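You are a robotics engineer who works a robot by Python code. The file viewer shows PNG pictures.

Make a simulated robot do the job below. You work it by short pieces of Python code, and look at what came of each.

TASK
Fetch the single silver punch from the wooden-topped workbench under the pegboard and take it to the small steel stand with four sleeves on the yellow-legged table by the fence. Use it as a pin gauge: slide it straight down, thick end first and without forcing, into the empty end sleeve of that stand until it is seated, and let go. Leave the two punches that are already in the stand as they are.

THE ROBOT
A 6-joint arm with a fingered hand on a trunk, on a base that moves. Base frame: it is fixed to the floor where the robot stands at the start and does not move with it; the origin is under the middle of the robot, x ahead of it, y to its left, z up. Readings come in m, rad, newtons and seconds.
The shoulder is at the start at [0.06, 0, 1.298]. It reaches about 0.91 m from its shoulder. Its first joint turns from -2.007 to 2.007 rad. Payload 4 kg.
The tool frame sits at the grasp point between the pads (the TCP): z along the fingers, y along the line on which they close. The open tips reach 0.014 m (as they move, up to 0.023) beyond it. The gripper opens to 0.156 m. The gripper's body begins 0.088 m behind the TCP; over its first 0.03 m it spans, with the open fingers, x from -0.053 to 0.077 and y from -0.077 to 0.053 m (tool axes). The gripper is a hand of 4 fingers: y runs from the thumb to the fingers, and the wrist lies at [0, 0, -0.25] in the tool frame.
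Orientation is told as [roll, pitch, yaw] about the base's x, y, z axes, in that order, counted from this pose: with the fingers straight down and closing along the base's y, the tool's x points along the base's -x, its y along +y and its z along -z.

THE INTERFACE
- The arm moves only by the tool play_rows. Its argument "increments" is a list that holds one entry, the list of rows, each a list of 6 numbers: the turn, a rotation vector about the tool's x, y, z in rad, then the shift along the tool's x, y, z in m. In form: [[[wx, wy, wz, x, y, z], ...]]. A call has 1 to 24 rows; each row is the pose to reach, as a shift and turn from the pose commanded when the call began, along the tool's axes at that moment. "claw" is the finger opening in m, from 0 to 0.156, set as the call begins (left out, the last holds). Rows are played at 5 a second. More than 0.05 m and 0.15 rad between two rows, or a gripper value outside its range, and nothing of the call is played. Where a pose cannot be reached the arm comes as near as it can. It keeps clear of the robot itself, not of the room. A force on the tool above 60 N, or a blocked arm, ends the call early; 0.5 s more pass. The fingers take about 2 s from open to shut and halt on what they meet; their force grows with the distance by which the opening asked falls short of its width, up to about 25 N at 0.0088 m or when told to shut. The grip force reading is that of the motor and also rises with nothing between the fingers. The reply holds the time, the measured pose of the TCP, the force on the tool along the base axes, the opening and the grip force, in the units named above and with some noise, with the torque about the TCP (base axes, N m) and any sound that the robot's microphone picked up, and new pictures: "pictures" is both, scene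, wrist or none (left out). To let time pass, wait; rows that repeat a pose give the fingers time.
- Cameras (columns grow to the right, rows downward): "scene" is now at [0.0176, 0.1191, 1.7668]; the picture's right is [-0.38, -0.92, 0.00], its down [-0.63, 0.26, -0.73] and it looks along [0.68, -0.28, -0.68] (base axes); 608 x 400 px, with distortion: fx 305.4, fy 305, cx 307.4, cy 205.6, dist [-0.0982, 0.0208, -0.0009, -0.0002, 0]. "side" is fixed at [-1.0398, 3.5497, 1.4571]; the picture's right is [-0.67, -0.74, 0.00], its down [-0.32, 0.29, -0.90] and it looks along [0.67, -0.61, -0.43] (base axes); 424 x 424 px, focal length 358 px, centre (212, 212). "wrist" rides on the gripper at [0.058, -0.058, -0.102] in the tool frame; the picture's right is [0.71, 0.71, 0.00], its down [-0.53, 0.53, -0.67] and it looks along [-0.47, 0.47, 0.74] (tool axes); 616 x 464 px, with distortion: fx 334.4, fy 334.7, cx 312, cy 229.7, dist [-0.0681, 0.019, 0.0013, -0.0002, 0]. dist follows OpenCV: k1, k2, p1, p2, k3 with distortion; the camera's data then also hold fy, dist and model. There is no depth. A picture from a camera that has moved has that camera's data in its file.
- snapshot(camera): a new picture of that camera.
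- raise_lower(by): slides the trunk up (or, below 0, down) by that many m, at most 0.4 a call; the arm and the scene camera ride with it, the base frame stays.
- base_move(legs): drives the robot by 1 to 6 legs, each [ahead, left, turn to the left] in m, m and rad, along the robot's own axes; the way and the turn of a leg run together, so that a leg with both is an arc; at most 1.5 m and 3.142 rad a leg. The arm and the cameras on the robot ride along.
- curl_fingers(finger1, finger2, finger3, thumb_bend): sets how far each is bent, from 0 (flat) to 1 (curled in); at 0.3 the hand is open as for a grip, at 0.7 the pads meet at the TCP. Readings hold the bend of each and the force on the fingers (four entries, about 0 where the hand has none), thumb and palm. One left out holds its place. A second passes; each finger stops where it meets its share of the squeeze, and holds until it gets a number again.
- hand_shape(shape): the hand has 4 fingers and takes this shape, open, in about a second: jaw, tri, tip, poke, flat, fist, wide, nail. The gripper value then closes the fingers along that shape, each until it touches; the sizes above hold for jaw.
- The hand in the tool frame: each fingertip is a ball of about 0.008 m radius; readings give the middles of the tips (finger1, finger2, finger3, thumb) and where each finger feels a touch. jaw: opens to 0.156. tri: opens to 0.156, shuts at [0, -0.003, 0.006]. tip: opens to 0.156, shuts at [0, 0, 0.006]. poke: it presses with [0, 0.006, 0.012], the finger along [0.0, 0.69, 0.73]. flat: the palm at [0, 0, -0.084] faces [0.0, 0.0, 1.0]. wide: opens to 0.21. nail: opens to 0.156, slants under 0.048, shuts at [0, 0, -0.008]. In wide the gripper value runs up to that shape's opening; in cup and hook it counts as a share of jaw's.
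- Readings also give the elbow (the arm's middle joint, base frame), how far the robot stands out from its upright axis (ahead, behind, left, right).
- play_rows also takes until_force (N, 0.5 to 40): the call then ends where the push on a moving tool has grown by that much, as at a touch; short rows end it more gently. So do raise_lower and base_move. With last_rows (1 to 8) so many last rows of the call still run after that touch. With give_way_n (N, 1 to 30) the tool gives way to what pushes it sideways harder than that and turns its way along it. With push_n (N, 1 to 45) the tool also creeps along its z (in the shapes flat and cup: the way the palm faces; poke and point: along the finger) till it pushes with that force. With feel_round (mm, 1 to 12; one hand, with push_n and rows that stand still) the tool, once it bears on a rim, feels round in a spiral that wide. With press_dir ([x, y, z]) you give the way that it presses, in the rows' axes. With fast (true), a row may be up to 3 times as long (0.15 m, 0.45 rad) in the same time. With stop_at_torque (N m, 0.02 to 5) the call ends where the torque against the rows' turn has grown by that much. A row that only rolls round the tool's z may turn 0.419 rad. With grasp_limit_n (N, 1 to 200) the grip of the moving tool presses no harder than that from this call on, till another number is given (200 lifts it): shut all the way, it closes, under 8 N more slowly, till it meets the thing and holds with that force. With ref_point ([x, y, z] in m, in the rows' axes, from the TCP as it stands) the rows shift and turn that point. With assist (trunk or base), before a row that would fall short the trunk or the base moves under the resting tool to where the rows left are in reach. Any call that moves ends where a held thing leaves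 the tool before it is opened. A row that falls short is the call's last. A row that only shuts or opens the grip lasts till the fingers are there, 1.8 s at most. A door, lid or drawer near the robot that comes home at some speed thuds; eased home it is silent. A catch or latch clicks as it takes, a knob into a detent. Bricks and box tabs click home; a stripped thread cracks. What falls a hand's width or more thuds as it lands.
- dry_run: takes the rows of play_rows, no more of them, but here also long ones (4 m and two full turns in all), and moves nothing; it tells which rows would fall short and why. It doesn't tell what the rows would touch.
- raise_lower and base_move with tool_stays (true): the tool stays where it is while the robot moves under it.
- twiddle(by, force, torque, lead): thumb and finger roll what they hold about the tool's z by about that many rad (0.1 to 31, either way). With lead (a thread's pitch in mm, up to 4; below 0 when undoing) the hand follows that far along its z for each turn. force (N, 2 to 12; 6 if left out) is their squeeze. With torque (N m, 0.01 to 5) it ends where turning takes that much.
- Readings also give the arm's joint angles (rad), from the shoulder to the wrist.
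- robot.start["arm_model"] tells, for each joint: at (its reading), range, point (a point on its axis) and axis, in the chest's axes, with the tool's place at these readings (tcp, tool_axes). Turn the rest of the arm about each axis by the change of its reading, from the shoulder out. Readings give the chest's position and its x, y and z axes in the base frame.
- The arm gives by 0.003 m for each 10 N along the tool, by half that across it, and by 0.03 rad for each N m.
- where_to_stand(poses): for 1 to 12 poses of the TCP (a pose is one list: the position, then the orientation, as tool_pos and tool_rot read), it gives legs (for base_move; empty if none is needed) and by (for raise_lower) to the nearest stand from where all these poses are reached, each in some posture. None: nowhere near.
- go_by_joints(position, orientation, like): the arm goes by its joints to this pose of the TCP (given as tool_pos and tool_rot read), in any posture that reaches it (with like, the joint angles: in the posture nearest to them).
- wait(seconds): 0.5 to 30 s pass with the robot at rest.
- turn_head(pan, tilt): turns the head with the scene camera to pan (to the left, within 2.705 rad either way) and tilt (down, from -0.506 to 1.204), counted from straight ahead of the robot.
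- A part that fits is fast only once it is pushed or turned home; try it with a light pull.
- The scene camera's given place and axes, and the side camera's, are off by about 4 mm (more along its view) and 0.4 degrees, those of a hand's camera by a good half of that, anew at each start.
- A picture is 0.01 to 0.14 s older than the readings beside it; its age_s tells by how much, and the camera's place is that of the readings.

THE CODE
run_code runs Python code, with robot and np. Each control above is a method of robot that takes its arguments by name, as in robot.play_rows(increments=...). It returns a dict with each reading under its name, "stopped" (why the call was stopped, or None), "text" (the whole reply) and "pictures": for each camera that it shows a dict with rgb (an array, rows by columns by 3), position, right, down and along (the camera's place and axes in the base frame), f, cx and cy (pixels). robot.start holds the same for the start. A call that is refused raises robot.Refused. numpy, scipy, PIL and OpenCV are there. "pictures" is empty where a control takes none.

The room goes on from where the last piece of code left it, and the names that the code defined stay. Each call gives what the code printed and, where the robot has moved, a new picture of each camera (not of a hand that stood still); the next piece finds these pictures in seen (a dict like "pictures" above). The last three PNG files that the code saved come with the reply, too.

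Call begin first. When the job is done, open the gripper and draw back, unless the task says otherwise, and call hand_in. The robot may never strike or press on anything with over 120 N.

Request:
begin()

```text
The code runs in /workdir/runs/start0.
clock: 0.0
tool_pos: [0.289, -0.3331, 1.0738]
tool_rot: [0.0, -0.001, 0.0]
force: [-0.1, -1.2, -0.4]
moment: [-0.02, 0.03, 0.0]
opening: 0.1558
finger_force: 0.1
shape: jaw
bend: [0.3, 0.3, 0.3, 0.3]
finger forces: [0.0, 0.0, 0.0, 0.0, 0.0, 0.0]
fingertips: [[0.0863, -0.0006, 0.0061], [-0.0006, 0.0861, 0.005], [-0.0856, 0.0005, 0.0061], [0.0002, -0.0866, 0.006]]
joint angles: [0.969, 0.394, 0.0, 2.054, 0.0, 0.693, -2.538]
elbow: [0.146, -0.1261, 1.5721]
trunk travel left (down, up): [-0.853, 0.137]
robot x, y, heading: [0.0002, -0.0023, -0.002]
stands out: [0.384, 0.328, 0.372, 0.428]
chest position: [0.0005, 0.0001, 1.2983]
chest axes: [[1.0, 0.0, -0.0001], [0.0, 1.0, 0.0], [0.0001, 0.0, 1.0]]
head pan, tilt: [-0.389, 0.752]
at 0 s; pictures: scene, wrist, side
```

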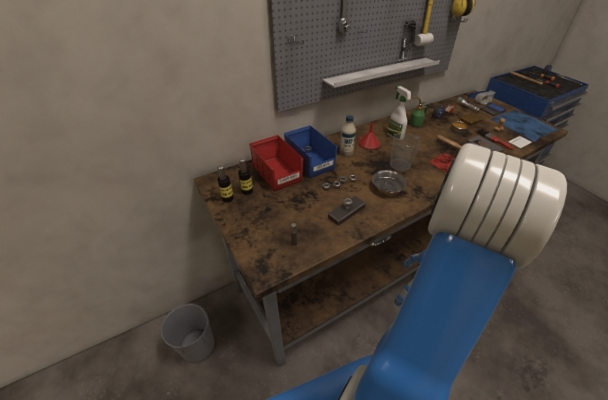

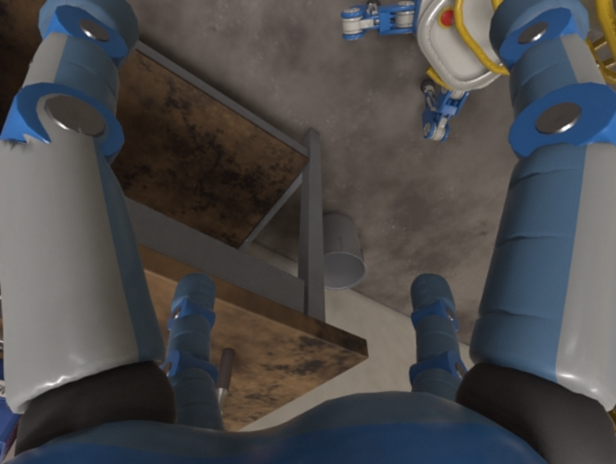

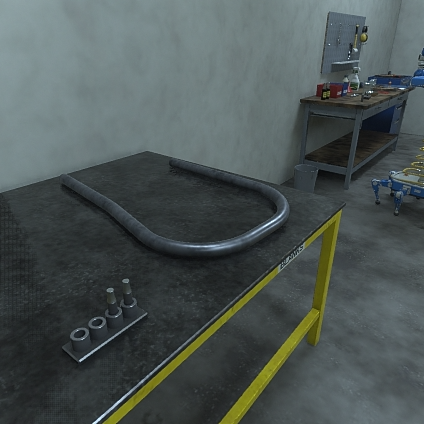

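```python
import cv2, json
from PIL import Image
s=robot.start
print(s.keys())
for k,v in s.items():
    if k not in('pictures','text'): print(k,v)
for c,p in s['pictures'].items():
    print(c,{k:v for k,v in p.items() if k!='rgb'})
def up(rgb,box,scale,name):
    x0,y0,x1,y1=box
    im=Image.fromarray(rgb[y0:y1,x0:x1]).resize((int((x1-x0)*scale),int((y1-y0)*scale)),Image.BICUBIC)
    im.save(name)
P=s['pictures']
up(P['scene']['rgb'],(240,150,440,290),5,'a.png')
up(P['side']['rgb'],(40,260,170,380),7,'b.png')
up(P['side']['rgb'],(270,0,424,240),4,'c.png')
```

```text
dict_keys(['stopped', 'text', 'clock', 'tool_pos', 'tool_rot', 'force', 'moment', 'opening', 'finger_force', 'shape', 'bend', 'finger forces', 'fingertips', 'joint angles', 'elbow', 'trunk travel left (down, up)', 'robot x, y, heading', 'stands out', 'chest position', 'chest axes', 'head pan, tilt', 'pictures', 'arm_model'])
stopped None
clock 0.0
tool_pos [0.289, -0.3331, 1.0738]
tool_rot [0.0, -0.001, 0.0]
force [-0.1, -1.2, -0.4]
moment [-0.02, 0.03, 0.0]
opening 0.1558
finger_force 0.1
shape jaw
bend [0.3, 0.3, 0.3, 0.3]
finger forces [0.0, 0.0, 0.0, 0.0, 0.0, 0.0]
fingertips [[0.0863, -0.0006, 0.0061], [-0.0006, 0.0861, 0.005], [-0.0856, 0.0005, 0.0061], [0.0002, -0.0866, 0.006]]
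joint angles [0.969, 0.394, 0.0, 2.054, 0.0, 0.693, -2.538]
elbow [0.146, -0.1261, 1.5721]
trunk travel left (down, up) [-0.853, 0.137]
robot x, y, heading [0.0002, -0.0023, -0.002]
stands out [0.384, 0.328, 0.372, 0.428]
chest position [0.0005, 0.0001, 1.2983]
chest axes [[1.0, 0.0, -0.0001], [0.0, 1.0, 0.0], [0.0001, 0.0, 1.0]]
head pan, tilt [-0.389, 0.752]
arm_model {'at': [0.96779, 0.39497, 0.0, 2.05355, -0.00017, 0.69307, -2.53841], 'range': [[-1.95477, 1.95477], [-0.31416, 2.70526], [0.0, 0.0], [0.03491, 2.56563], [-2.86234, 2.86234], [-2.00713, 2.00713], [-3.00197, 3.00197]], 'point': [[0.0599, 0.0, -0.1], [0.0599, 0.0, 0.0], [0.0802, -0.0295, 0.0859], [0.1467, -0.126, 0.2723], [0.2032, -0.2081, 0.2095], [0.2894, -0.3333, 0.0265], [0.2894, -0.3333, -0.0435]], 'axis': [[0.0001, 0.0, -1.0], [0.8236, 0.5671, 0.0], [0.0, 0.0, 0.0], [0.8236, 0.5671, 0.0], [0.3624, -0.5262, -0.7693], [0.8236, 0.5672, 0.0], [0.0, -0.0001, -1.0]], 'slides': [False, False, False, False, False, False, False], 'tcp': [0.2894, -0.3333, -0.2238], 'tool_axes': [[-1.0, 0.0, 0.0], [0.0, 1.0, -0.0001], [0.0, -0.0001, -1.0]]}
scene {'position': array([0.0176, 0.1191, 1.7668]), 'right': array([-0.3802, -0.9249,  0.    ]), 'down': array([-0.6317,  0.2597, -0.7304]), 'along': array([ 0.6755, -0.2777, -0.683 ]), 'f': 305.4, 'cx': 307.4, 'cy': 205.6, 'fy': 305.0, 'dist': array([-0.0982,  0.0208, -0.0009, -0.0002,  0.    ]), 'model': 'radial', 'age_s': 0.06}
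wrist {'position': array([ 0.2317, -0.3928,  1.1752]), 'right': array([-7.060e-01,  7.082e-01, -4.000e-04]), 'down': array([0.5275, 0.5263, 0.6668]), 'along': array([ 0.4726,  0.4706, -0.7452]), 'f': 334.4, 'cx': 312.0, 'cy': 229.7, 'fy': 334.7, 'dist': array([-0.0681,  0.019 ,  0.0013, -0.0002,  0.    ]), 'model': 'radial', 'age_s': 0.076}
side {'position': array([-1.0398,  3.5497,  1.4571]), 'right': array([-0.6742, -0.7386,  0.    ]), 'down': array([-0.3199,  0.292 , -0.9013]), 'along': array([ 0.6657, -0.6077, -0.4331]), 'f': 357.8, 'cx': 212.0, 'cy': 212.0, 'age_s': 0.065}
at 0 s; pictures: a.png, b.png, c.png
```

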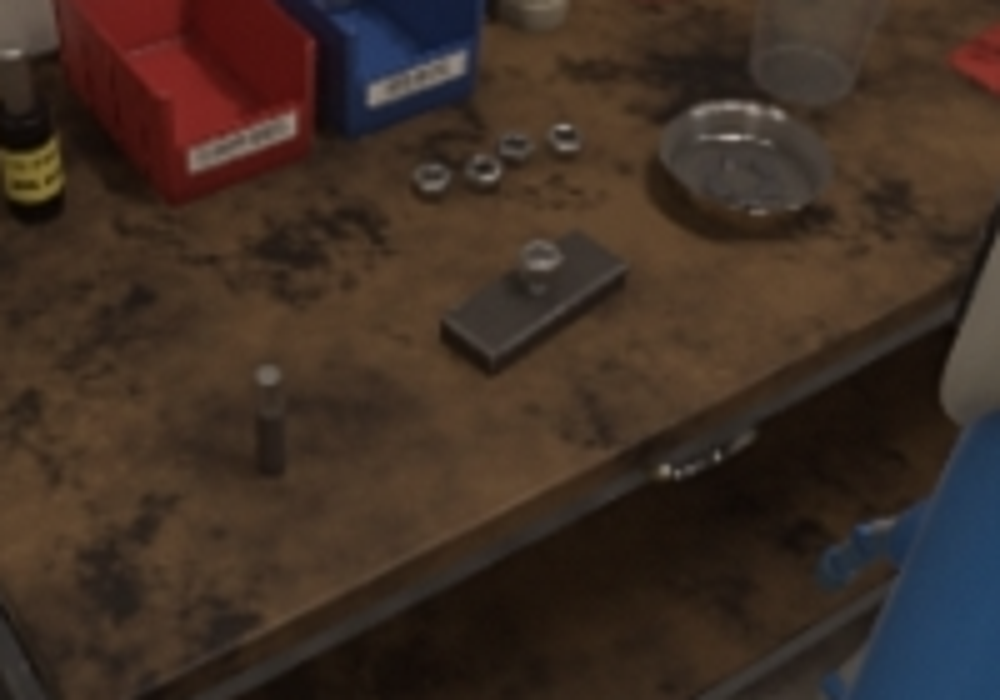

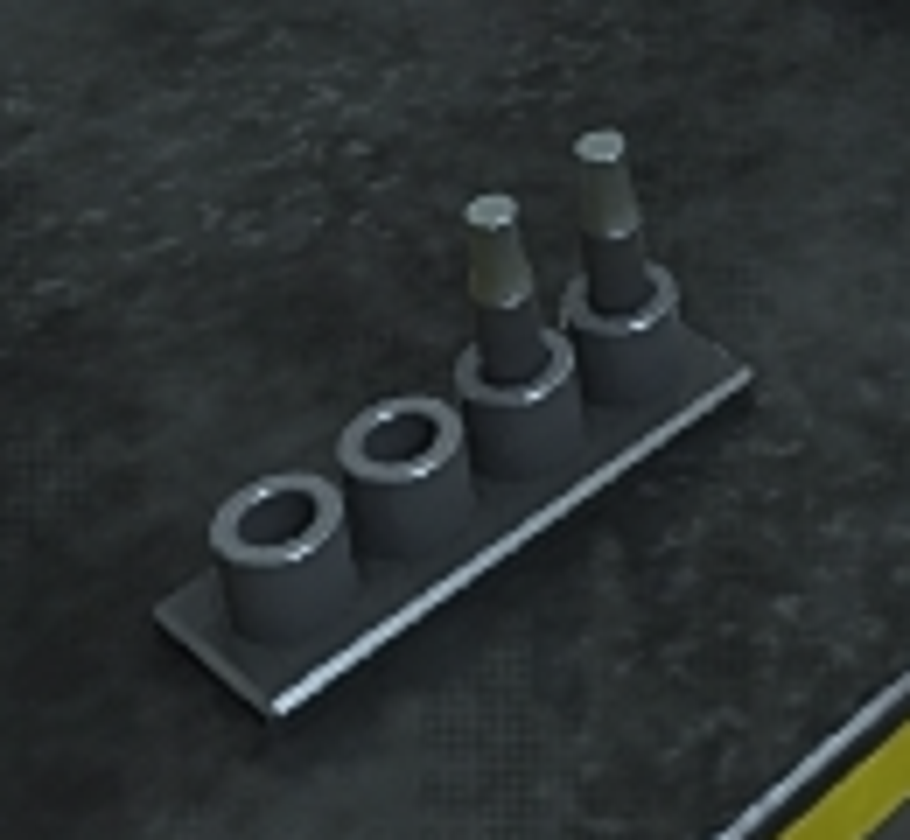

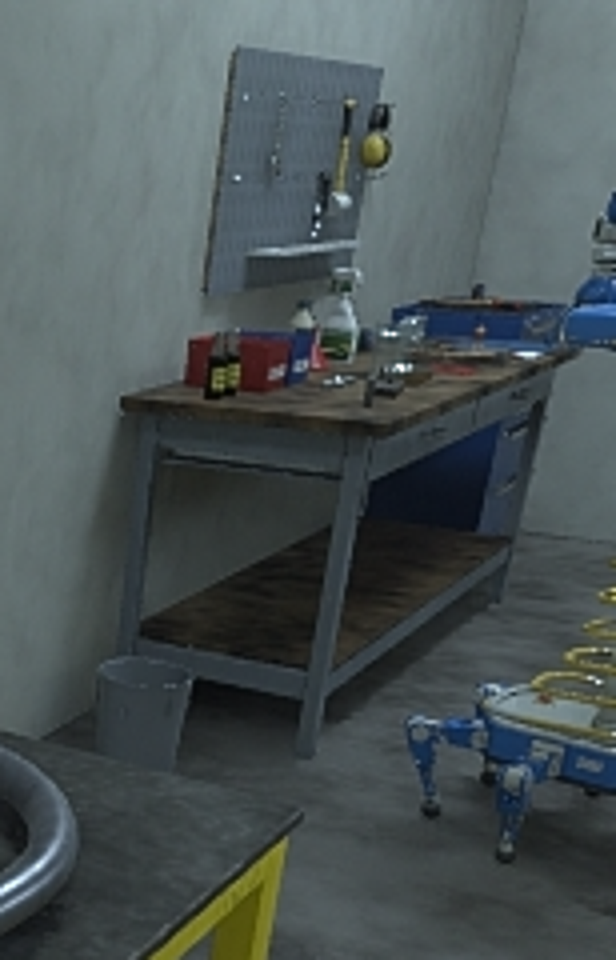

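```python
from scipy.spatial.transform import Rotation as Rot
np.set_printoptions(precision=4,suppress=True,linewidth=150)
def Kd(p):
    K=np.array([[p['f'],0,p['cx']],[0,p.get('fy',p['f']),p['cy']],[0,0,1.]])
    return K,np.array(p.get('dist',np.zeros(5)),float)
def Rc(p):
    R=np.array([p['right'],p['down'],p['along']],float).T
    u,_,vt=np.linalg.svd(R); return u@vt
def ray(p,uv):
    K,d=Kd(p)
    x=cv2.undistortPointsIter(np.array([[uv]],float),K,d,None,None,(cv2.TERM_CRITERIA_COUNT|cv2.TERM_CRITERIA_EPS,50,1e-9))[0,0]
    v=Rc(p)@np.array([x[0],x[1],1.]); return np.array(p['position'],float),v/np.linalg.norm(v)
def onz(p,uv,z):
    o,v=ray(p,uv); return o+v*(z-o[2])/v[2]
def proj(p,X):
    K,d=Kd(p); X=np.atleast_2d(np.array(X,float))
    Xc=(X-np.array(p['position']))@Rc(p)
    return cv2.projectPoints(Xc,np.zeros(3),np.zeros(3),K,d)[0][:,0]
def tri(obs):
    A=np.zeros((3,3));b=np.zeros(3)
    rs=[ray(p,uv) for p,uv in obs]
    for o,v in rs:
        M=np.eye(3)-np.outer(v,v);A+=M;b+=M@o
    X=np.linalg.solve(A,b)
    return X,[float(np.linalg.norm(np.cross(X-o,v))) for o,v in rs]
up(P['wrist']['rgb'],(170,310,290,440),7,'a.png')
def px(x,y,box,sc): return (box[0]+(x+.5)/sc-.5,box[1]+(y+.5)/sc-.5)
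top_s=px(267,375,(240,150),5); bot_s=px(271,468,(240,150),5)
print('bot',tri([(P['scene'],bot_s),(P['side'],px(368,406,(270,0),4))]))
print('top',tri([(P['scene'],top_s),(P['side'],px(371,376,(270,0),4))]))
print('corner',tri([(P['scene'],(257,296)),(P['side'],px(379,427,(270,0),4)),(P['wrist'],(367,356))]))
print('bot w',tri([(P['scene'],bot_s),(P['wrist'],(228,352))]))
```

```text
bot (array([ 0.7127, -0.1105,  0.8966]), [0.0029074916926287433, 0.002907491692628878])
top (array([ 0.7281, -0.1192,  0.971 ]), [0.0030777485097599733, 0.0030777485097603207])
corner (array([0.5716, 0.0818, 0.8782]), [0.013271544098718356, 0.014918703619380292, 0.004275127907310238])
bot w (array([ 0.7171, -0.1138,  0.8882]), [0.0011774185712771542, 0.001177418571277154])
at 0 s; pictures: a.png
```

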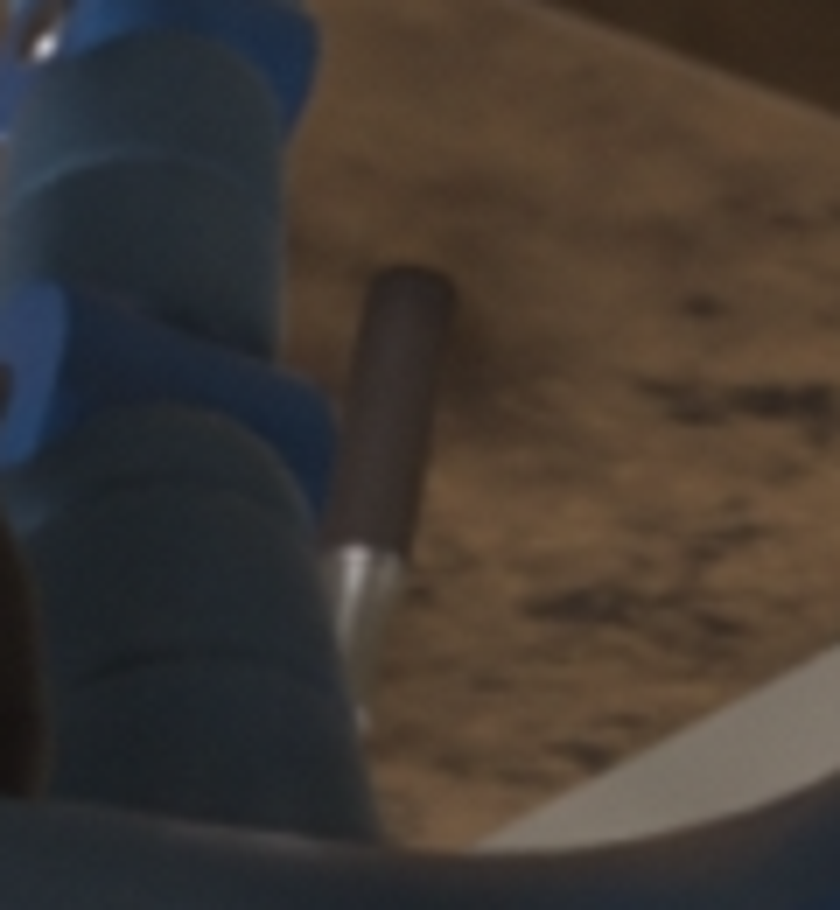

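```python
pan={}
for i,(a,t) in enumerate([(0.7,0.6),(1.6,0.55),(2.4,0.6)]):
    r=robot.turn_head(pan=a,tilt=t)
    pan[i]=r['pictures']['scene']
    up(pan[i]['rgb'],(0,0,608,400),1.7,f'p{i}.png')
for z in (0.8,0.85,0.9):
    print(z,onz(P['side'],(80,345),z),onz(P['side'],(345,204),z),onz(P['side'],(147,151),z),onz(P['side'],(95,423),z))
print(onz(P['side'],(313,345),0))
```

```text
0.8 [-0.3593  3.3558  0.8   ] [-0.3679  2.1356  0.8   ] [0.9417 2.3193 0.8   ] [-0.5647  3.4176  0.8   ]
0.85 [-0.4111  3.3706  0.85  ] [-0.4191  2.2432  0.85  ] [0.7909 2.4129 0.85  ] [-0.6008  3.4276  0.85  ]
0.9 [-0.4629  3.3853  0.9   ] [-0.4702  2.3508  0.9   ] [0.6402 2.5065 0.9   ] [-0.637   3.4377  0.9   ]
[-0.3636  2.2074  0.    ]
at 5 s; pictures: scene, wrist, side, p0.png, p1.png, p2.png
```

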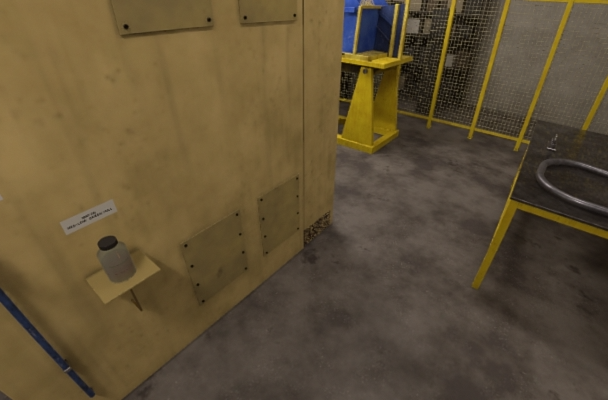

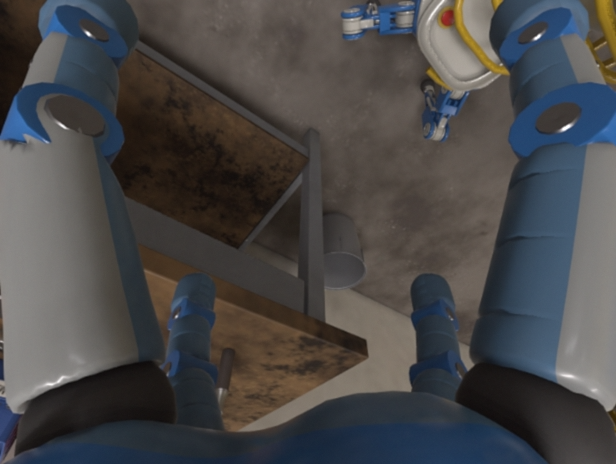

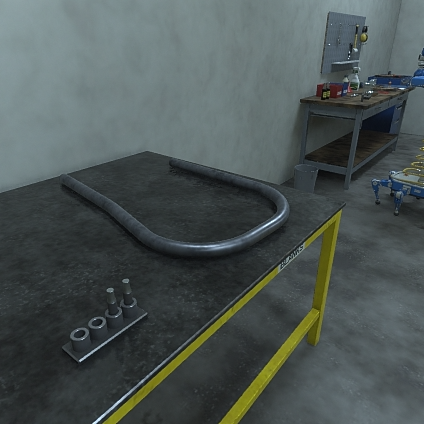

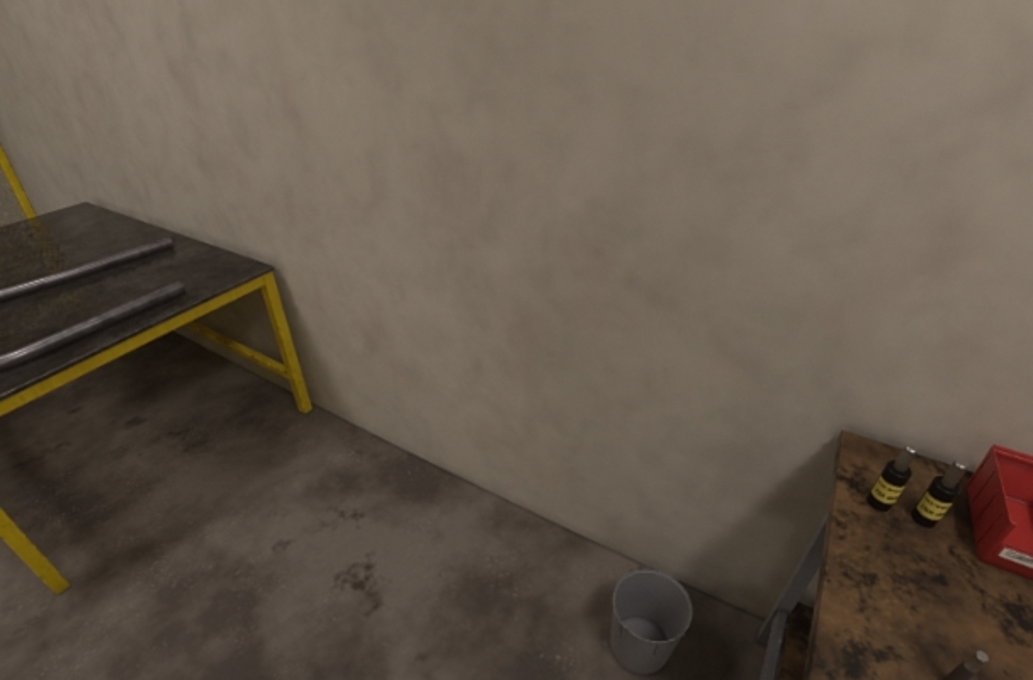

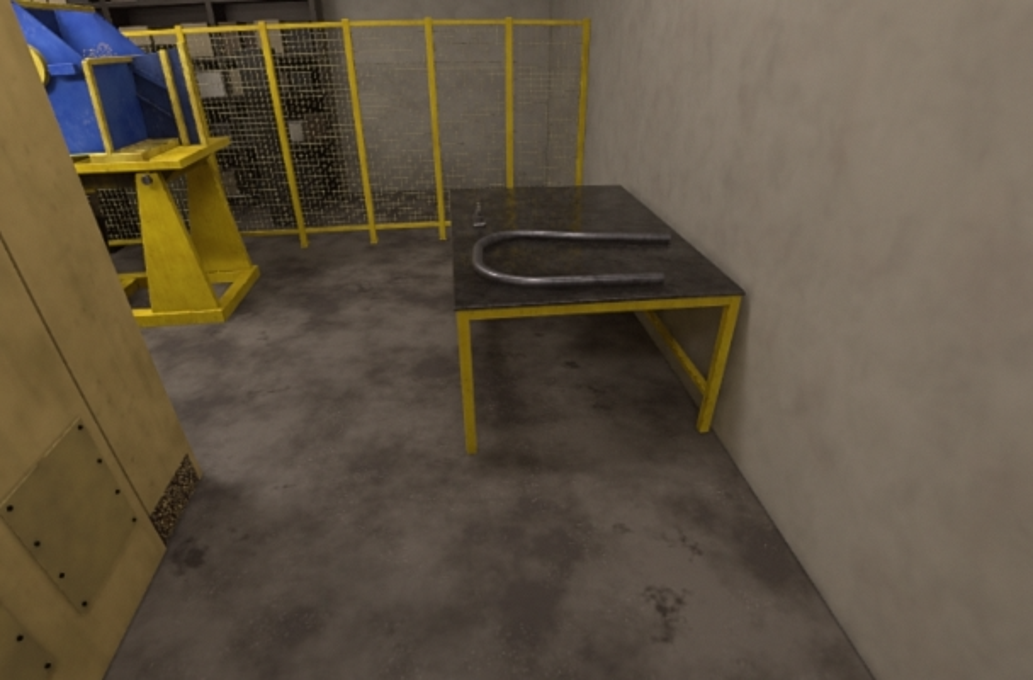

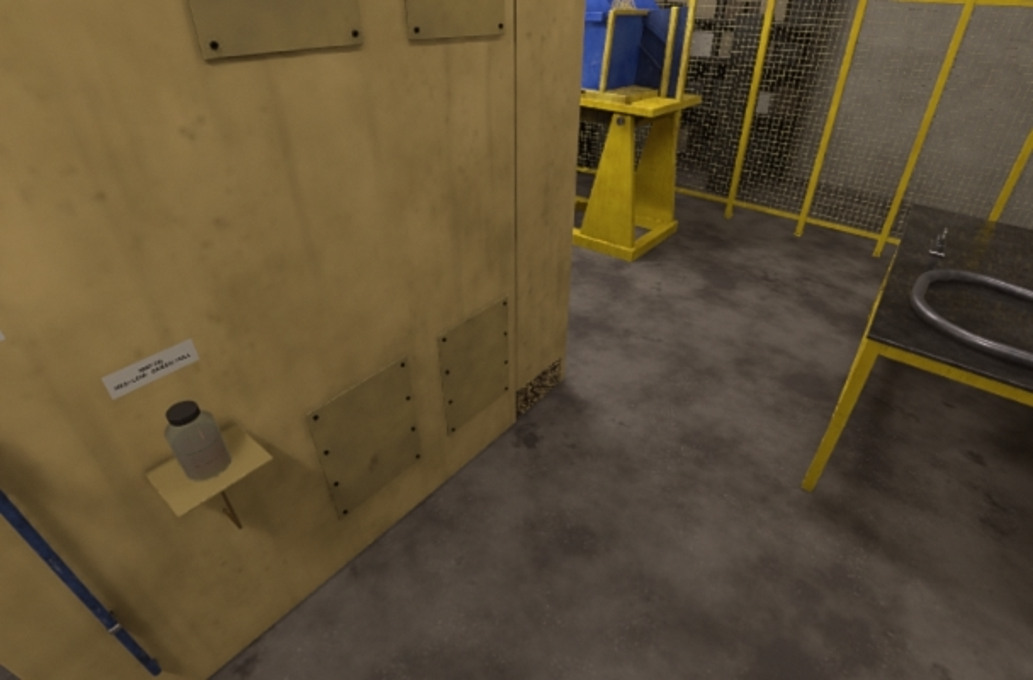

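```python
def q(x,y): return px(x,y,(0,0),1.7)
print('table corner',tri([(pan[1],q(455,309)),(P['side'],(345,204))]))
print('table corner wall',tri([(pan[1],q(745,293)),(P['side'],(147,151))]))
print('leg',onz(pan[1],q(471,453),0),onz(pan[2],q(808,490),0))
print('machine',onz(pan[1],q(201,476),0),onz(pan[1],q(105,678),0),onz(pan[2],q(563,382),0),onz(pan[2],q(215,678),0))
print('shelf',onz(pan[2],q(272,458),0.7),onz(pan[2],q(180,515),0.7))
print('yellow thing',onz(pan[1],q(222,323),0),onz(pan[1],q(259,277),0),onz(pan[1],q(135,326),0))
print('fence',onz(pan[1],q(304,247),0),onz(pan[1],q(443,239),0))
print('far table',onz(pan[1],q(449,189),0.82))
print('bin',onz(pan[0],q(642,660),0))
print('wall',onz(pan[1],q(872,678),0),onz(pan[1],q(715,435),0))
print('bench',[onz(P['scene'],uv,0.886) for uv in [(257,296),(195,181),(430,213),(567,131)]])
print('bench leg',onz(P['scene'],(280,364),0))
```

```text
table corner (array([-0.3922,  2.1613,  0.8104]), [0.011443133645702215, 0.011443133645701974])
table corner wall (array([0.8747, 2.3576, 0.8154]), [0.006708967346081787, 0.0067089673460817584])
leg [-0.3798  2.1644 -0.    ] [-0.3612  2.1547  0.    ]
machine [-1.6791  1.9346  0.    ] [-1.5014  0.9801  0.    ] [-1.6554  1.9166  0.    ] [-1.3174 -0.0623  0.    ]
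shelf [-1.3684  0.3703  0.7   ] [-1.3282  0.1033  0.7   ]
yellow thing [-2.4063  3.4756  0.    ] [-2.5248  4.3274  0.    ] [-3.0886  3.4144  0.    ]
fence [-2.4117  5.0792  0.    ] [-1.0337  5.314   0.    ]
far table [-0.7252  4.086   0.82  ]
bin [0.8567 0.4053 0.    ]
wall [1.0886 1.0723 0.    ] [0.886  2.3303 0.    ]
bench [array([0.5541, 0.0748, 0.886 ]), array([1.2454, 0.1843, 0.886 ]), array([ 0.6517, -0.6957,  0.886 ]), array([ 0.902 , -2.0207,  0.886 ])]
bench leg [0.6313 0.0309 0.    ]
at 5 s; pictures: none, as the robot has not moved
```

```python
R0=np.diag([-1.,1,-1])
def Rof(rpy): return Rot.from_euler('xyz',rpy).as_matrix()@R0
last=r
def show(r,keys=('stopped','clock','tool_pos','tool_rot','force','moment','opening','finger_force','finger forces','fingertips','joint angles','robot x, y, heading')):
    for k in keys:
        if k in r: print(k,':',r[k])
def mkrows(pos,rpy=None,step=0.03,rstep=0.1,cur=None):
    cur=cur or last
    p0=np.array(cur['tool_pos']);Ra=Rof(cur['tool_rot'])
    d=Ra.T@(np.array(pos)-p0)
    w=Rot.from_matrix(Ra.T@Rof(rpy)).as_rotvec() if rpy is not None else np.zeros(3)
    n=max(1,int(np.ceil(max(np.linalg.norm(d)/step,np.linalg.norm(w)/rstep))))
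    return [list(map(float,np.r_[w,d]*(i+1)/n)) for i in range(n)]
def goto(pos,rpy=None,step=0.03,rstep=0.1,hold=1,**kw):
    global last
    rows=mkrows(pos,rpy,step,rstep)
    rows+= [rows[-1]]*hold
    assert len(rows)<=24,len(rows)
    last=robot.play_rows(increments=[rows],**kw)
    return last
def rel(d,n=1,hold=1,**kw):
    global last
    Ra=Rof(last['tool_rot']); dd=Ra.T@np.array(d,float)
    rows=[list(map(float,np.r_[0,0,0,dd*(i+1)/n])) for i in range(n)]
    rows+=[rows[-1]]*hold
    last=robot.play_rows(increments=[rows],**kw); return last
last=robot.turn_head(pan=-0.25,tilt=0.8)
print(robot.dry_run(increments=[mkrows([0.717,-0.114,1.07],[0,0,0])])['text'])
print(robot.dry_run(increments=[mkrows([0.717,-0.114,0.93],[0,0,0])])['text'])
```

```text
would fall short: row 17 (row 17: the arm is stretched; short by 0.005 m and 0.0 rad; no clear posture reaches the last pose from here; it does with the base 0.1 m ahead and 0.0 to the left; it does with the tool turned by [0.0, -0.262, 0.0] rad about the base axes; with assist the robot looks for a place from which the rows are in reach)
fingertips at the last pose, as now bent (base frame): [[0.631, -0.114, 1.064], [0.717, -0.028, 1.064], [0.803, -0.114, 1.064], [0.717, -0.2, 1.064]]
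would fall short: row 17 (row 17: the arm is stretched; short by 0.017 m and 0.0 rad; no clear posture reaches the last pose from here; it does with the base 0.1 m ahead and 0.0 to the left; it does with the tool turned by [0.0, -0.262, 0.0] rad about the base axes; with assist the robot looks for a place from which the rows are in reach)
fingertips at the last pose, as now bent (base frame): [[0.631, -0.114, 0.924], [0.717, -0.028, 0.924], [0.803, -0.114, 0.924], [0.717, -0.2, 0.924]]
at 8 s; pictures: scene, wrist, side
```

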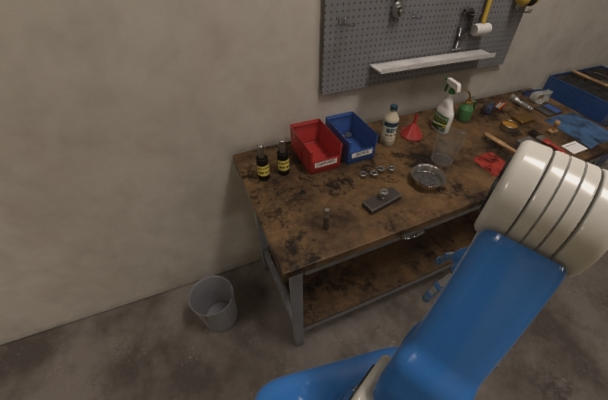

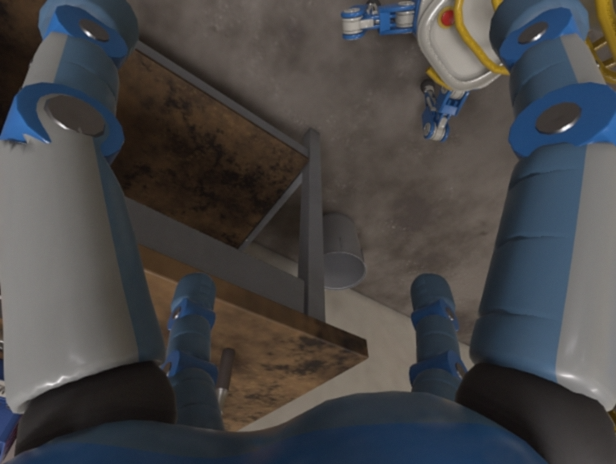

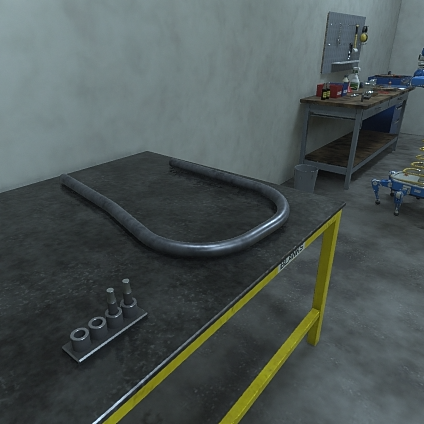

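```python
last=robot.base_move(legs=[[0.12,0,0]]); show(last); print(last['stands out'])
print(robot.dry_run(increments=[mkrows([0.717,-0.114,0.93],[0,0,0])])['text'])
goto([0.70,-0.13,1.08],[0,0,0]); show(last)
```

```text
stopped : None
clock : 10.5
tool_pos : [0.4109, -0.3339, 1.0737]
tool_rot : [0.0, 0.0, 0.002]
force : [0.1, 0.1, 1.1]
moment : [-0.02, 0.02, 0.01]
opening : 0.1558
finger_force : 0.1
finger forces : [0.0, 0.0, 0.1, 0.0, 0.1, 0.1]
fingertips : [[0.0863, -0.0006, 0.0061], [-0.0006, 0.0861, 0.005], [-0.0856, 0.0005, 0.0061], [0.0002, -0.0866, 0.006]]
joint angles : [0.967, 0.394, 0.0, 2.054, 0.0, 0.693, -2.538]
robot x, y, heading : [0.1211, 0.0001, -0.002]
[0.385, 0.321, 0.372, 0.429]
every row is in reach
fingertips at the last pose, as now bent (base frame): [[0.63, -0.113, 0.924], [0.716, -0.027, 0.924], [0.802, -0.113, 0.924], [0.716, -0.199, 0.924]]
stopped : None
clock : 13.6
tool_pos : [0.6982, -0.1293, 1.0807]
tool_rot : [0.0, -0.001, 0.0]
force : [-0.2, 0.5, -0.1]
moment : [0.03, 0.0, -0.01]
opening : 0.1558
finger_force : 0.0
finger forces : [0.1, 0.0, 0.0, 0.1, 0.0, 0.1]
fingertips : [[0.0863, -0.0006, 0.0061], [-0.0006, 0.0861, 0.005], [-0.0856, 0.0005, 0.0061], [0.0002, -0.0866, 0.006]]
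joint angles : [0.246, 0.717, 0.0, 1.489, 0.0, 0.937, -1.815]
robot x, y, heading : [0.1212, 0.0001, -0.002]
at 14 s; pictures: scene, wrist, side
```

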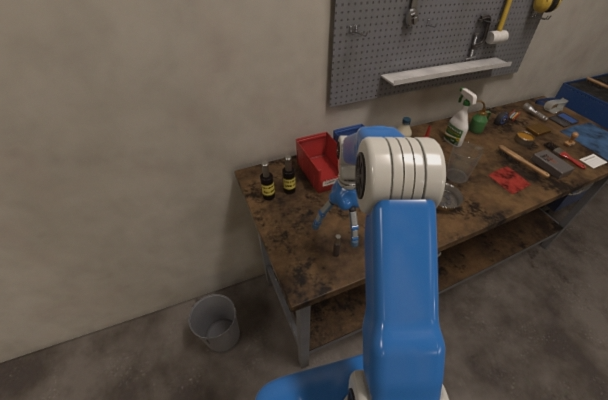

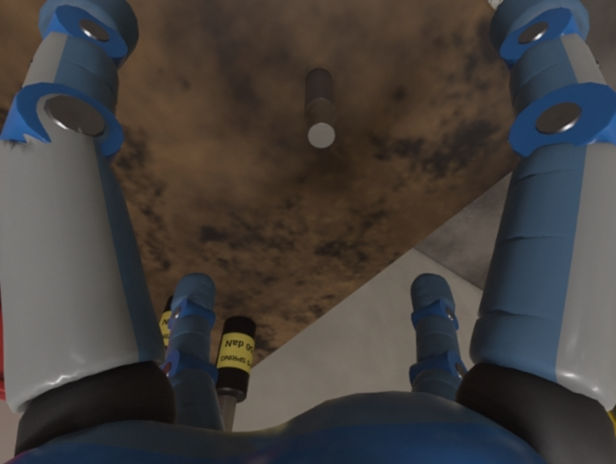

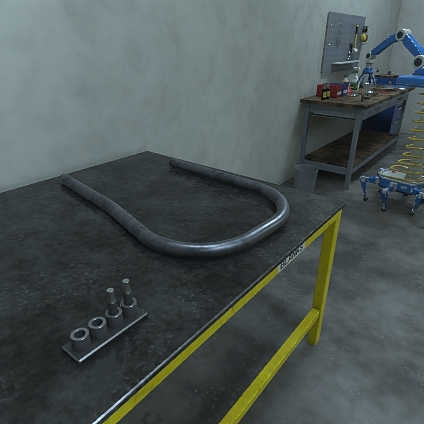

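```python
views=[]
def grab(tag=None):
    global last
    r=robot.wait(seconds=0.5); last=r
    s=robot.snapshot(camera='wrist')
    p=s['pictures']['wrist']
    v=dict(p=p,pos=np.array(r['tool_pos']),rot=np.array(r['tool_rot']),tag=tag,q=r['joint angles'])
    return v
views.append(grab())
for pos,yaw in [([0.717,-0.114,1.05],0),([0.717,-0.114,1.05],0.9),([0.717,-0.114,1.05],1.8),([0.717,-0.114,1.05],-0.6),([0.68,-0.15,1.03],0),([0.66,-0.11,1.04],0)]:
    goto(pos,[0,0,yaw],rstep=0.14)
    views.append(grab()); print(last['stopped'],last['tool_pos'],last['tool_rot'],last['joint angles'])
def montage(ims,cols,name,scale=1):
    h,w=ims[0].shape[:2]; rows=(len(ims)+cols-1)//cols
    M=np.zeros((rows*h,cols*w,3),np.uint8)
    for i,im in enumerate(ims): M[i//cols*h:(i//cols+1)*h,i%cols*w:(i%cols+1)*w]=im
    up(M,(0,0,M.shape[1],M.shape[0]),scale,name)
montage([v['p']['rgb'] for v in views[1:]],3,'a.png')
```

```text
None [0.7173, -0.1139, 1.0507] [0.0, -0.001, 0.002] [0.209, 0.813, 0.0, 1.414, 0.0, 0.915, -1.78]
None [0.7173, -0.114, 1.0478] [0.001, 0.003, 0.9] [0.209, 0.815, 0.0, 1.414, -0.002, 0.913, -2.677]
None [0.7182, -0.1112, 1.0494] [-0.002, 0.011, 1.251] [0.202, 0.813, 0.0, 1.414, -0.012, 0.916, -3.014]
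None [0.716, -0.1148, 1.0494] [-0.006, 0.005, -0.6] [0.209, 0.812, 0.0, 1.414, -0.005, 0.922, -1.178]
None [0.6795, -0.1497, 1.0316] [-0.001, -0.003, 0.001] [0.293, 0.77, 0.0, 1.559, 0.0, 0.81, -1.864]
None [0.6601, -0.1121, 1.039] [-0.001, -0.003, 0.001] [0.229, 0.681, 0.0, 1.693, -0.002, 0.764, -1.798]
at 27 s; pictures: scene, wrist, side, a.png
```

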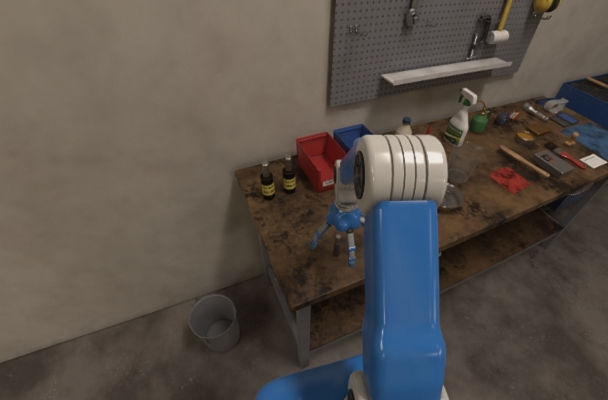

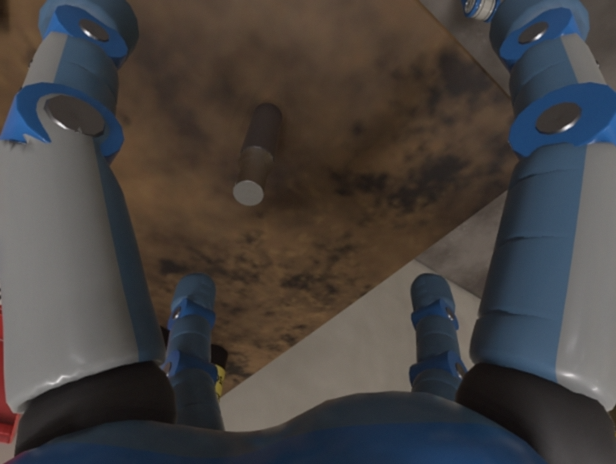

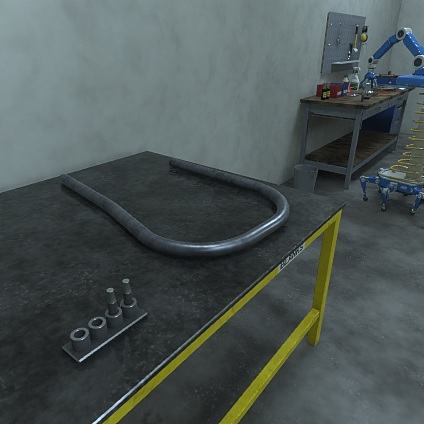

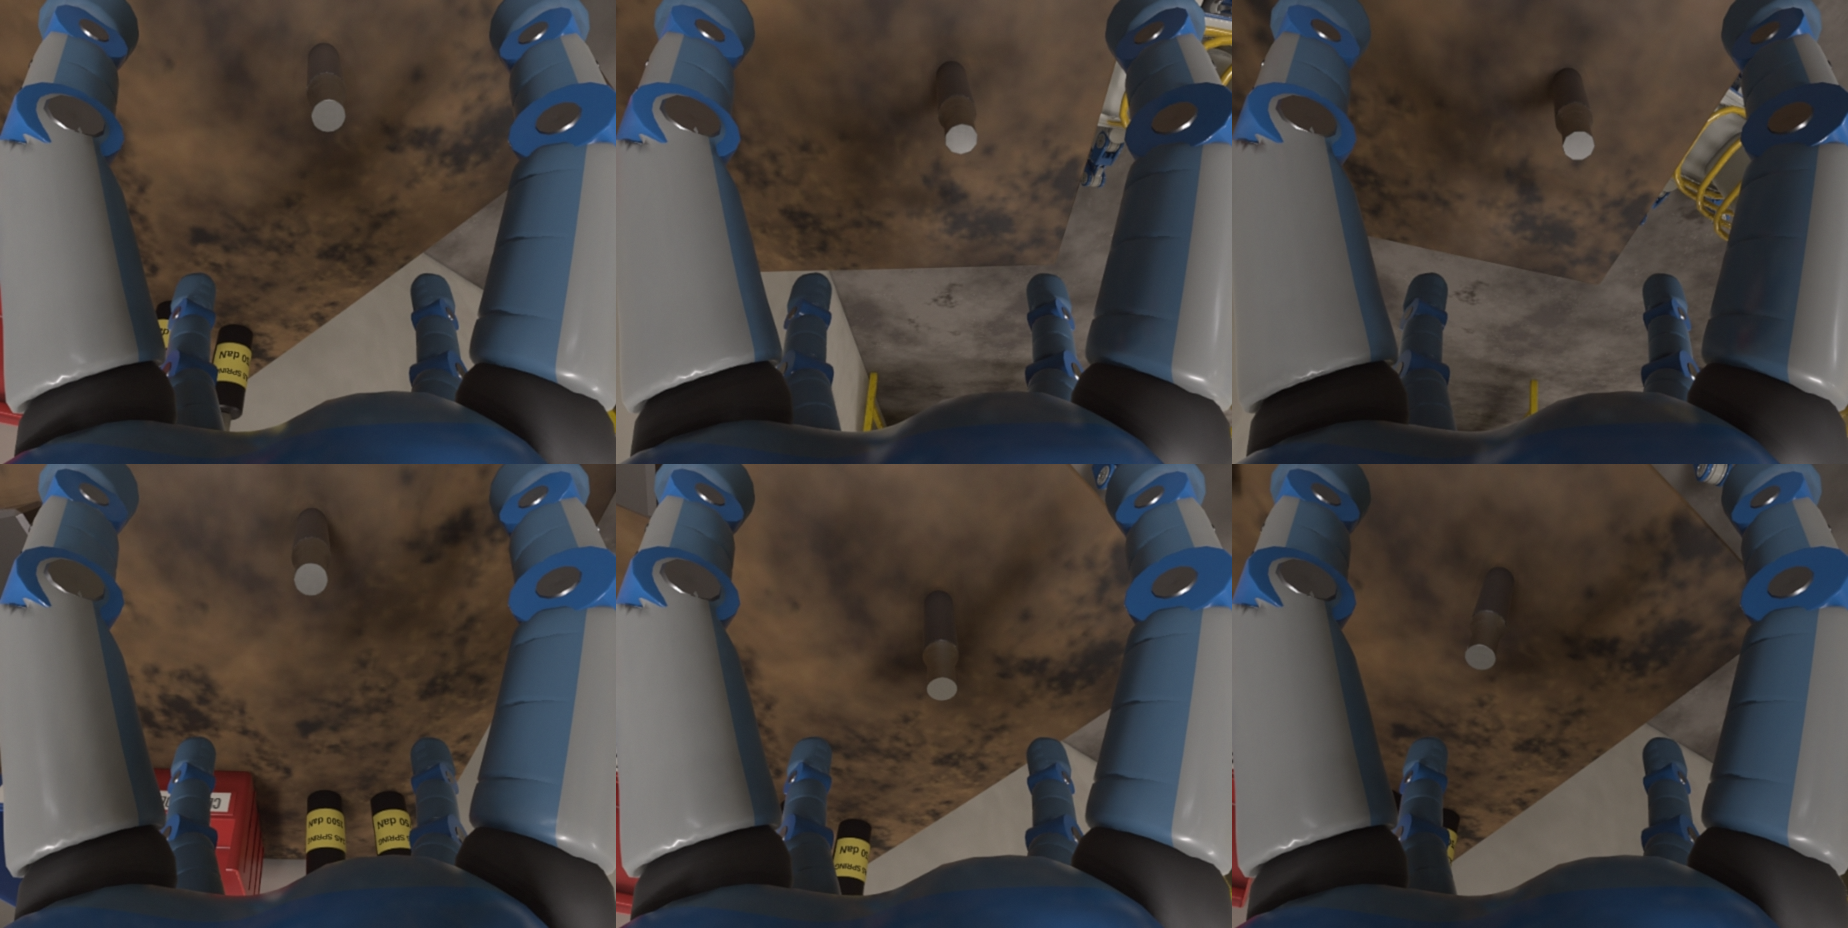

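```python
from scipy.optimize import least_squares
guess=[(321,134),(328,115),(345,139),(346,145),(311,115),(326,224),(248,192)]
def disc(rgb,g,rad=24):
    x0,y0=g[0]-rad,g[1]-rad
    c=rgb[y0:y0+2*rad,x0:x0+2*rad,2].astype(np.float32)
    S=6
    c=cv2.resize(c,None,fx=S,fy=S,interpolation=cv2.INTER_CUBIC)
    hi=np.median(c[(rad-5)*S:(rad+5)*S,(rad-5)*S:(rad+5)*S]); lo=np.percentile(c,30)
    m=(c>(hi+lo)/2).astype(np.uint8)
    n,l=cv2.connectedComponents(m); m=(l==l[rad*S,rad*S]).astype(np.uint8)
    cs,_=cv2.findContours(m,cv2.RETR_EXTERNAL,cv2.CHAIN_APPROX_NONE)
    pts=(cs[0][:,0]+.5)/S-.5+[x0,y0]
    return pts
for v,g in zip(views,guess):
    v['pts']=disc(v['p']['rgb'],g)
    e=cv2.fitEllipse(v['pts'].astype(np.float32)); v['c']=e[0]; print(np.round(e[0],2),np.round(e[1],2))
X,res=tri([(v['p'],v['c']) for v in views]); print(X,np.array(res))
for v in views:
    R=Rof(v['rot']); print(R.T@(v['p']['position']-v['pos']), Rot.from_matrix(R.T@Rc(v['p'])).as_rotvec())
    W=np.array([onz(v['p'],u,X[2]) for u in v['pts'][::5]]); c=W.mean(0); print('  ',c,np.linalg.norm(W-c,axis=1).mean()*2)
```

```text
[321.09 134.81] [25.17 26.84]
[328.06 115.05] [31.97 33.44]
[345.07 138.8 ] [28.72 31.69]
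[346.3  145.32] [27.62 31.17]
[310.37 114.78] [32.06 33.01]
[325.5  224.52] [22.83 29.94]
[247.7  192.59] [25.01 30.64]
[ 0.7008 -0.121   0.9951] [0.0007 0.0003 0.0002 0.0007 0.0015 0.0017 0.0009]
[ 0.0584 -0.0603 -0.1019] [-0.6916 -0.2867  0.7493]
   [ 0.7005 -0.1215  0.9951] 0.016300667726819568
[ 0.0581 -0.0599 -0.102 ] [-0.694  -0.2882  0.7497]
   [ 0.701  -0.1212  0.9951] 0.016301201542873088
[ 0.0593 -0.0583 -0.102 ] [-0.6949 -0.2884  0.7517]
   [ 0.7006 -0.121   0.9951] 0.01586466419138185
[ 0.0603 -0.0581 -0.1019] [-0.6955 -0.287   0.7504]
   [ 0.7012 -0.1215  0.9951] 0.015878573283375955
[ 0.0576 -0.0588 -0.1023] [-0.6922 -0.2888  0.7479]
   [ 0.6999 -0.1198  0.9951] 0.016081657055238476
[ 0.0581 -0.06   -0.1023] [-0.6928 -0.2891  0.7476]
   [ 0.7021 -0.119   0.9951] 0.016596249238127428
[ 0.0579 -0.0593 -0.1027] [-0.6928 -0.2874  0.7501]
   [ 0.7012 -0.1218  0.9951] 0.016551297630417332
at 27 s; pictures: none, as the robot has not moved
```

```python
sift=cv2.SIFT_create(contrastThreshold=0.01)
mask=np.zeros((464,616),np.uint8); cv2.fillPoly(mask,[np.array([(150,0),(480,0),(500,150),(460,270),(165,270),(130,130)])],255)
clahe=cv2.createCLAHE(2.0,(6,6))
def feats(v,m=mask):
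    g=clahe.apply(cv2.cvtColor(v['p']['rgb'],cv2.COLOR_RGB2GRAY))
    k,d=sift.detectAndCompute(g,m); v['k']=np.array([x.pt for x in k]); v['d']=d
for v in views: feats(v)
bf=cv2.BFMatcher()
pairs=[]
for i in range(len(views)):
    for j in range(i+1,len(views)):
        ms=[a for a,b in bf.knnMatch(views[i]['d'],views[j]['d'],k=2) if a.distance<0.75*b.distance]
        A=np.array([views[i]['k'][m.queryIdx] for m in ms]);B=np.array([views[j]['k'][m.trainIdx] for m in ms])
        if len(ms)<5: continue
        Wa=np.array([onz(views[i]['p'],a,0.886) for a in A]);Wb=np.array([onz(views[j]['p'],a,0.886) for a in B])
        d=Wa-Wb; ok=(np.linalg.norm(d,axis=1)<0.012); 
        ok&=np.linalg.norm(d-np.median(d[ok],0),axis=1)<0.003
        pairs.append((i,j,A[ok],B[ok]))
print([(i,j,len(a)) for i,j,a,b in pairs])
Kw,dw=Kd(views[0]['p'])
def und(U): 
    x=cv2.undistortPointsIter(np.array(U,float).reshape(-1,1,2),Kw,dw,None,None,(3,50,1e-9))[:,0]; return np.c_[x,np.ones(len(x))]
t_nom=np.array([0.0583,-0.0583,-0.102]); 
Rm_nom=Rot.from_rotvec(np.mean([Rot.from_matrix(Rof(v['rot']).T@Rc(v['p'])).as_rotvec() for v in views],0)).as_matrix()
pu=[(i,j,und(a),und(b)) for i,j,a,b in pairs]
nv=len(views)
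def cams(x):
    Rm=Rot.from_rotvec(x[3:6]).as_matrix()@Rm_nom; t=t_nom+x[:3]; out=[]
    for k,v in enumerate(views):
        e=x[10+6*k:16+6*k]; R=Rot.from_rotvec(e[3:]).as_matrix()@Rof(v['rot'])
        out.append((v['pos']+e[:3]+R@t,R@Rm))
    return out
def f(x):
    C=cams(x); z=x[6]; r=[]
    for i,j,a,b in pu:
        va=a@C[i][1].T; W=C[i][0]+va*((z-C[i][0][2])/va[:,2])[:,None]
        c=(W-C[j][0])@C[j][1]; r.append(((c[:,:2]/c[:,2:]-b[:,:2])*334/0.7).ravel())
    for k,v in enumerate(views):
        c=(x[7:10]-C[k][0])@C[k][1]; r.append((c[:2]/c[2]-und([v['c']])[0,:2])*334/0.15)
    r.append(x[:3]/0.003); r.append(x[3:6]/0.005)
    e=x[10:].reshape(-1,6); r.append((e[:,:3]/0.0003).ravel()); r.append((e[:,3:]/0.001).ravel())
    return np.concatenate(r)
x0=np.r_[np.zeros(6),0.886,X,np.zeros(6*nv)]
sol=least_squares(f,x0,loss='soft_l1',x_scale=0.001)
x=sol.x; cov=np.linalg.inv(sol.jac.T@sol.jac)
print(x[:10],np.sqrt(np.diag(cov))[:10]); print(x[10:].reshape(-1,6)); print(np.std(sol.fun))
t_cal=t_nom+x[:3]; Rm_cal=Rot.from_rotvec(x[3:6]).as_matrix()@Rm_nom; zb=x[6]; Ptop=x[7:10]
def calp(v):
    p=dict(v['p']); R=Rof(v['rot']); M=R@Rm_cal
    p.update(position=v['pos']+R@t_cal,right=M[:,0],down=M[:,1],along=M[:,2]); return p
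up(views[5]['p']['rgb'],(270,110,380,250),7,'a.png')
```

```text
[(0, 1, 231), (0, 2, 101), (0, 3, 67), (0, 4, 128), (0, 5, 83), (0, 6, 94), (1, 2, 80), (1, 3, 61), (1, 4, 95), (1, 5, 66), (1, 6, 80), (2, 3, 116), (2, 4, 51), (2, 5, 40), (2, 6, 52), (3, 4, 18), (3, 5, 18), (3, 6, 26), (4, 5, 36), (4, 6, 54), (5, 6, 70)]
[-0.0014  0.0018  0.0003  0.0015 -0.0024 -0.002   0.8955  0.7016 -0.1186  0.9962] [0.0006 0.0006 0.003  0.001  0.0008 0.0047 0.0034 0.0003 0.0003 0.0031]
[[-0.0003 -0.0002 -0.0006 -0.0002  0.0013  0.0004]
 [-0.      0.0003 -0.001  -0.0001  0.0012 -0.0011]
 [ 0.0004  0.0003  0.0003  0.0008 -0.0005 -0.0018]
 [-0.0002 -0.0003  0.0002  0.      0.0017 -0.0003]
 [-0.     -0.      0.0008 -0.     -0.0012  0.0012]
 [ 0.     -0.0012 -0.001  -0.0007 -0.0004  0.0007]
 [ 0.0003  0.0008  0.0003 -0.0006 -0.0001  0.0003]]
0.6738863803156093
at 27 s; pictures: a.png
```

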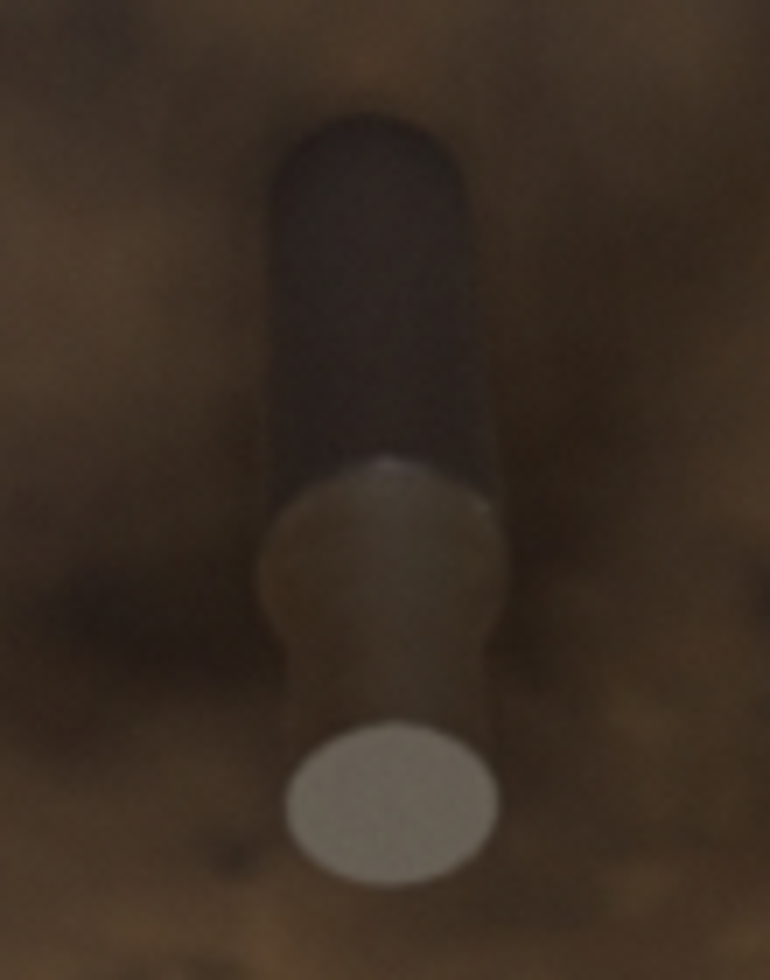

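```python
def circ(c,r,n=60,R=np.eye(3)):
    a=np.linspace(0,2*np.pi,n); return np.array(c)+(np.c_[np.cos(a),np.sin(a),0*a]*r)@R.T
def overlay(p,curves,box,sc,name=None,gain=1.0,gamma=1.0):
    x0,y0,x1,y1=box
    im=cv2.resize(p['rgb'][y0:y1,x0:x1],None,fx=sc,fy=sc,interpolation=cv2.INTER_CUBIC)
    im=np.clip(255*(im/255.*gain)**gamma,0,255).astype(np.uint8)
    for C in curves:
        for u in proj(p,C):
            cv2.circle(im,(int(round((u[0]-x0+.5)*sc-.5)),int(round((u[1]-y0+.5)*sc-.5))),1,(0,255,0),-1)
    if name: Image.fromarray(im).save(name)
    return im
p=calp(views[5]); bx=(270,110)
for nm,uv in dict(bot=(368,115),sh=(385,457)).items():
    o,v=ray(p,px(*uv,bx,7))
    for rr in (0.010,0.011,0.012):
        dist=np.linalg.norm(Ptop[:2]-o[:2])-rr; print(nm,rr,o[2]+v[2]*dist/np.linalg.norm(v[:2]))
ims=[]
for k,box in ((5,(270,110,380,250)),(6,(200,85,310,225))):
    ims.append(overlay(calp(views[k]),[circ([*Ptop[:2],zb],0.0105,30),circ([*Ptop[:2],zb+0.064],0.0105,30),circ(Ptop,0.008,30)],box,7,gain=2))
montage(ims,2,'a.png')
```

```text
bot 0.01 0.8988395141397671
bot 0.011 0.9010069151956173
bot 0.012 0.9031743162514673
sh 0.01 0.9653316345295306
sh 0.011 0.96688405943531
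sh 0.012 0.9684364843410892
at 27 s; pictures: a.png
```

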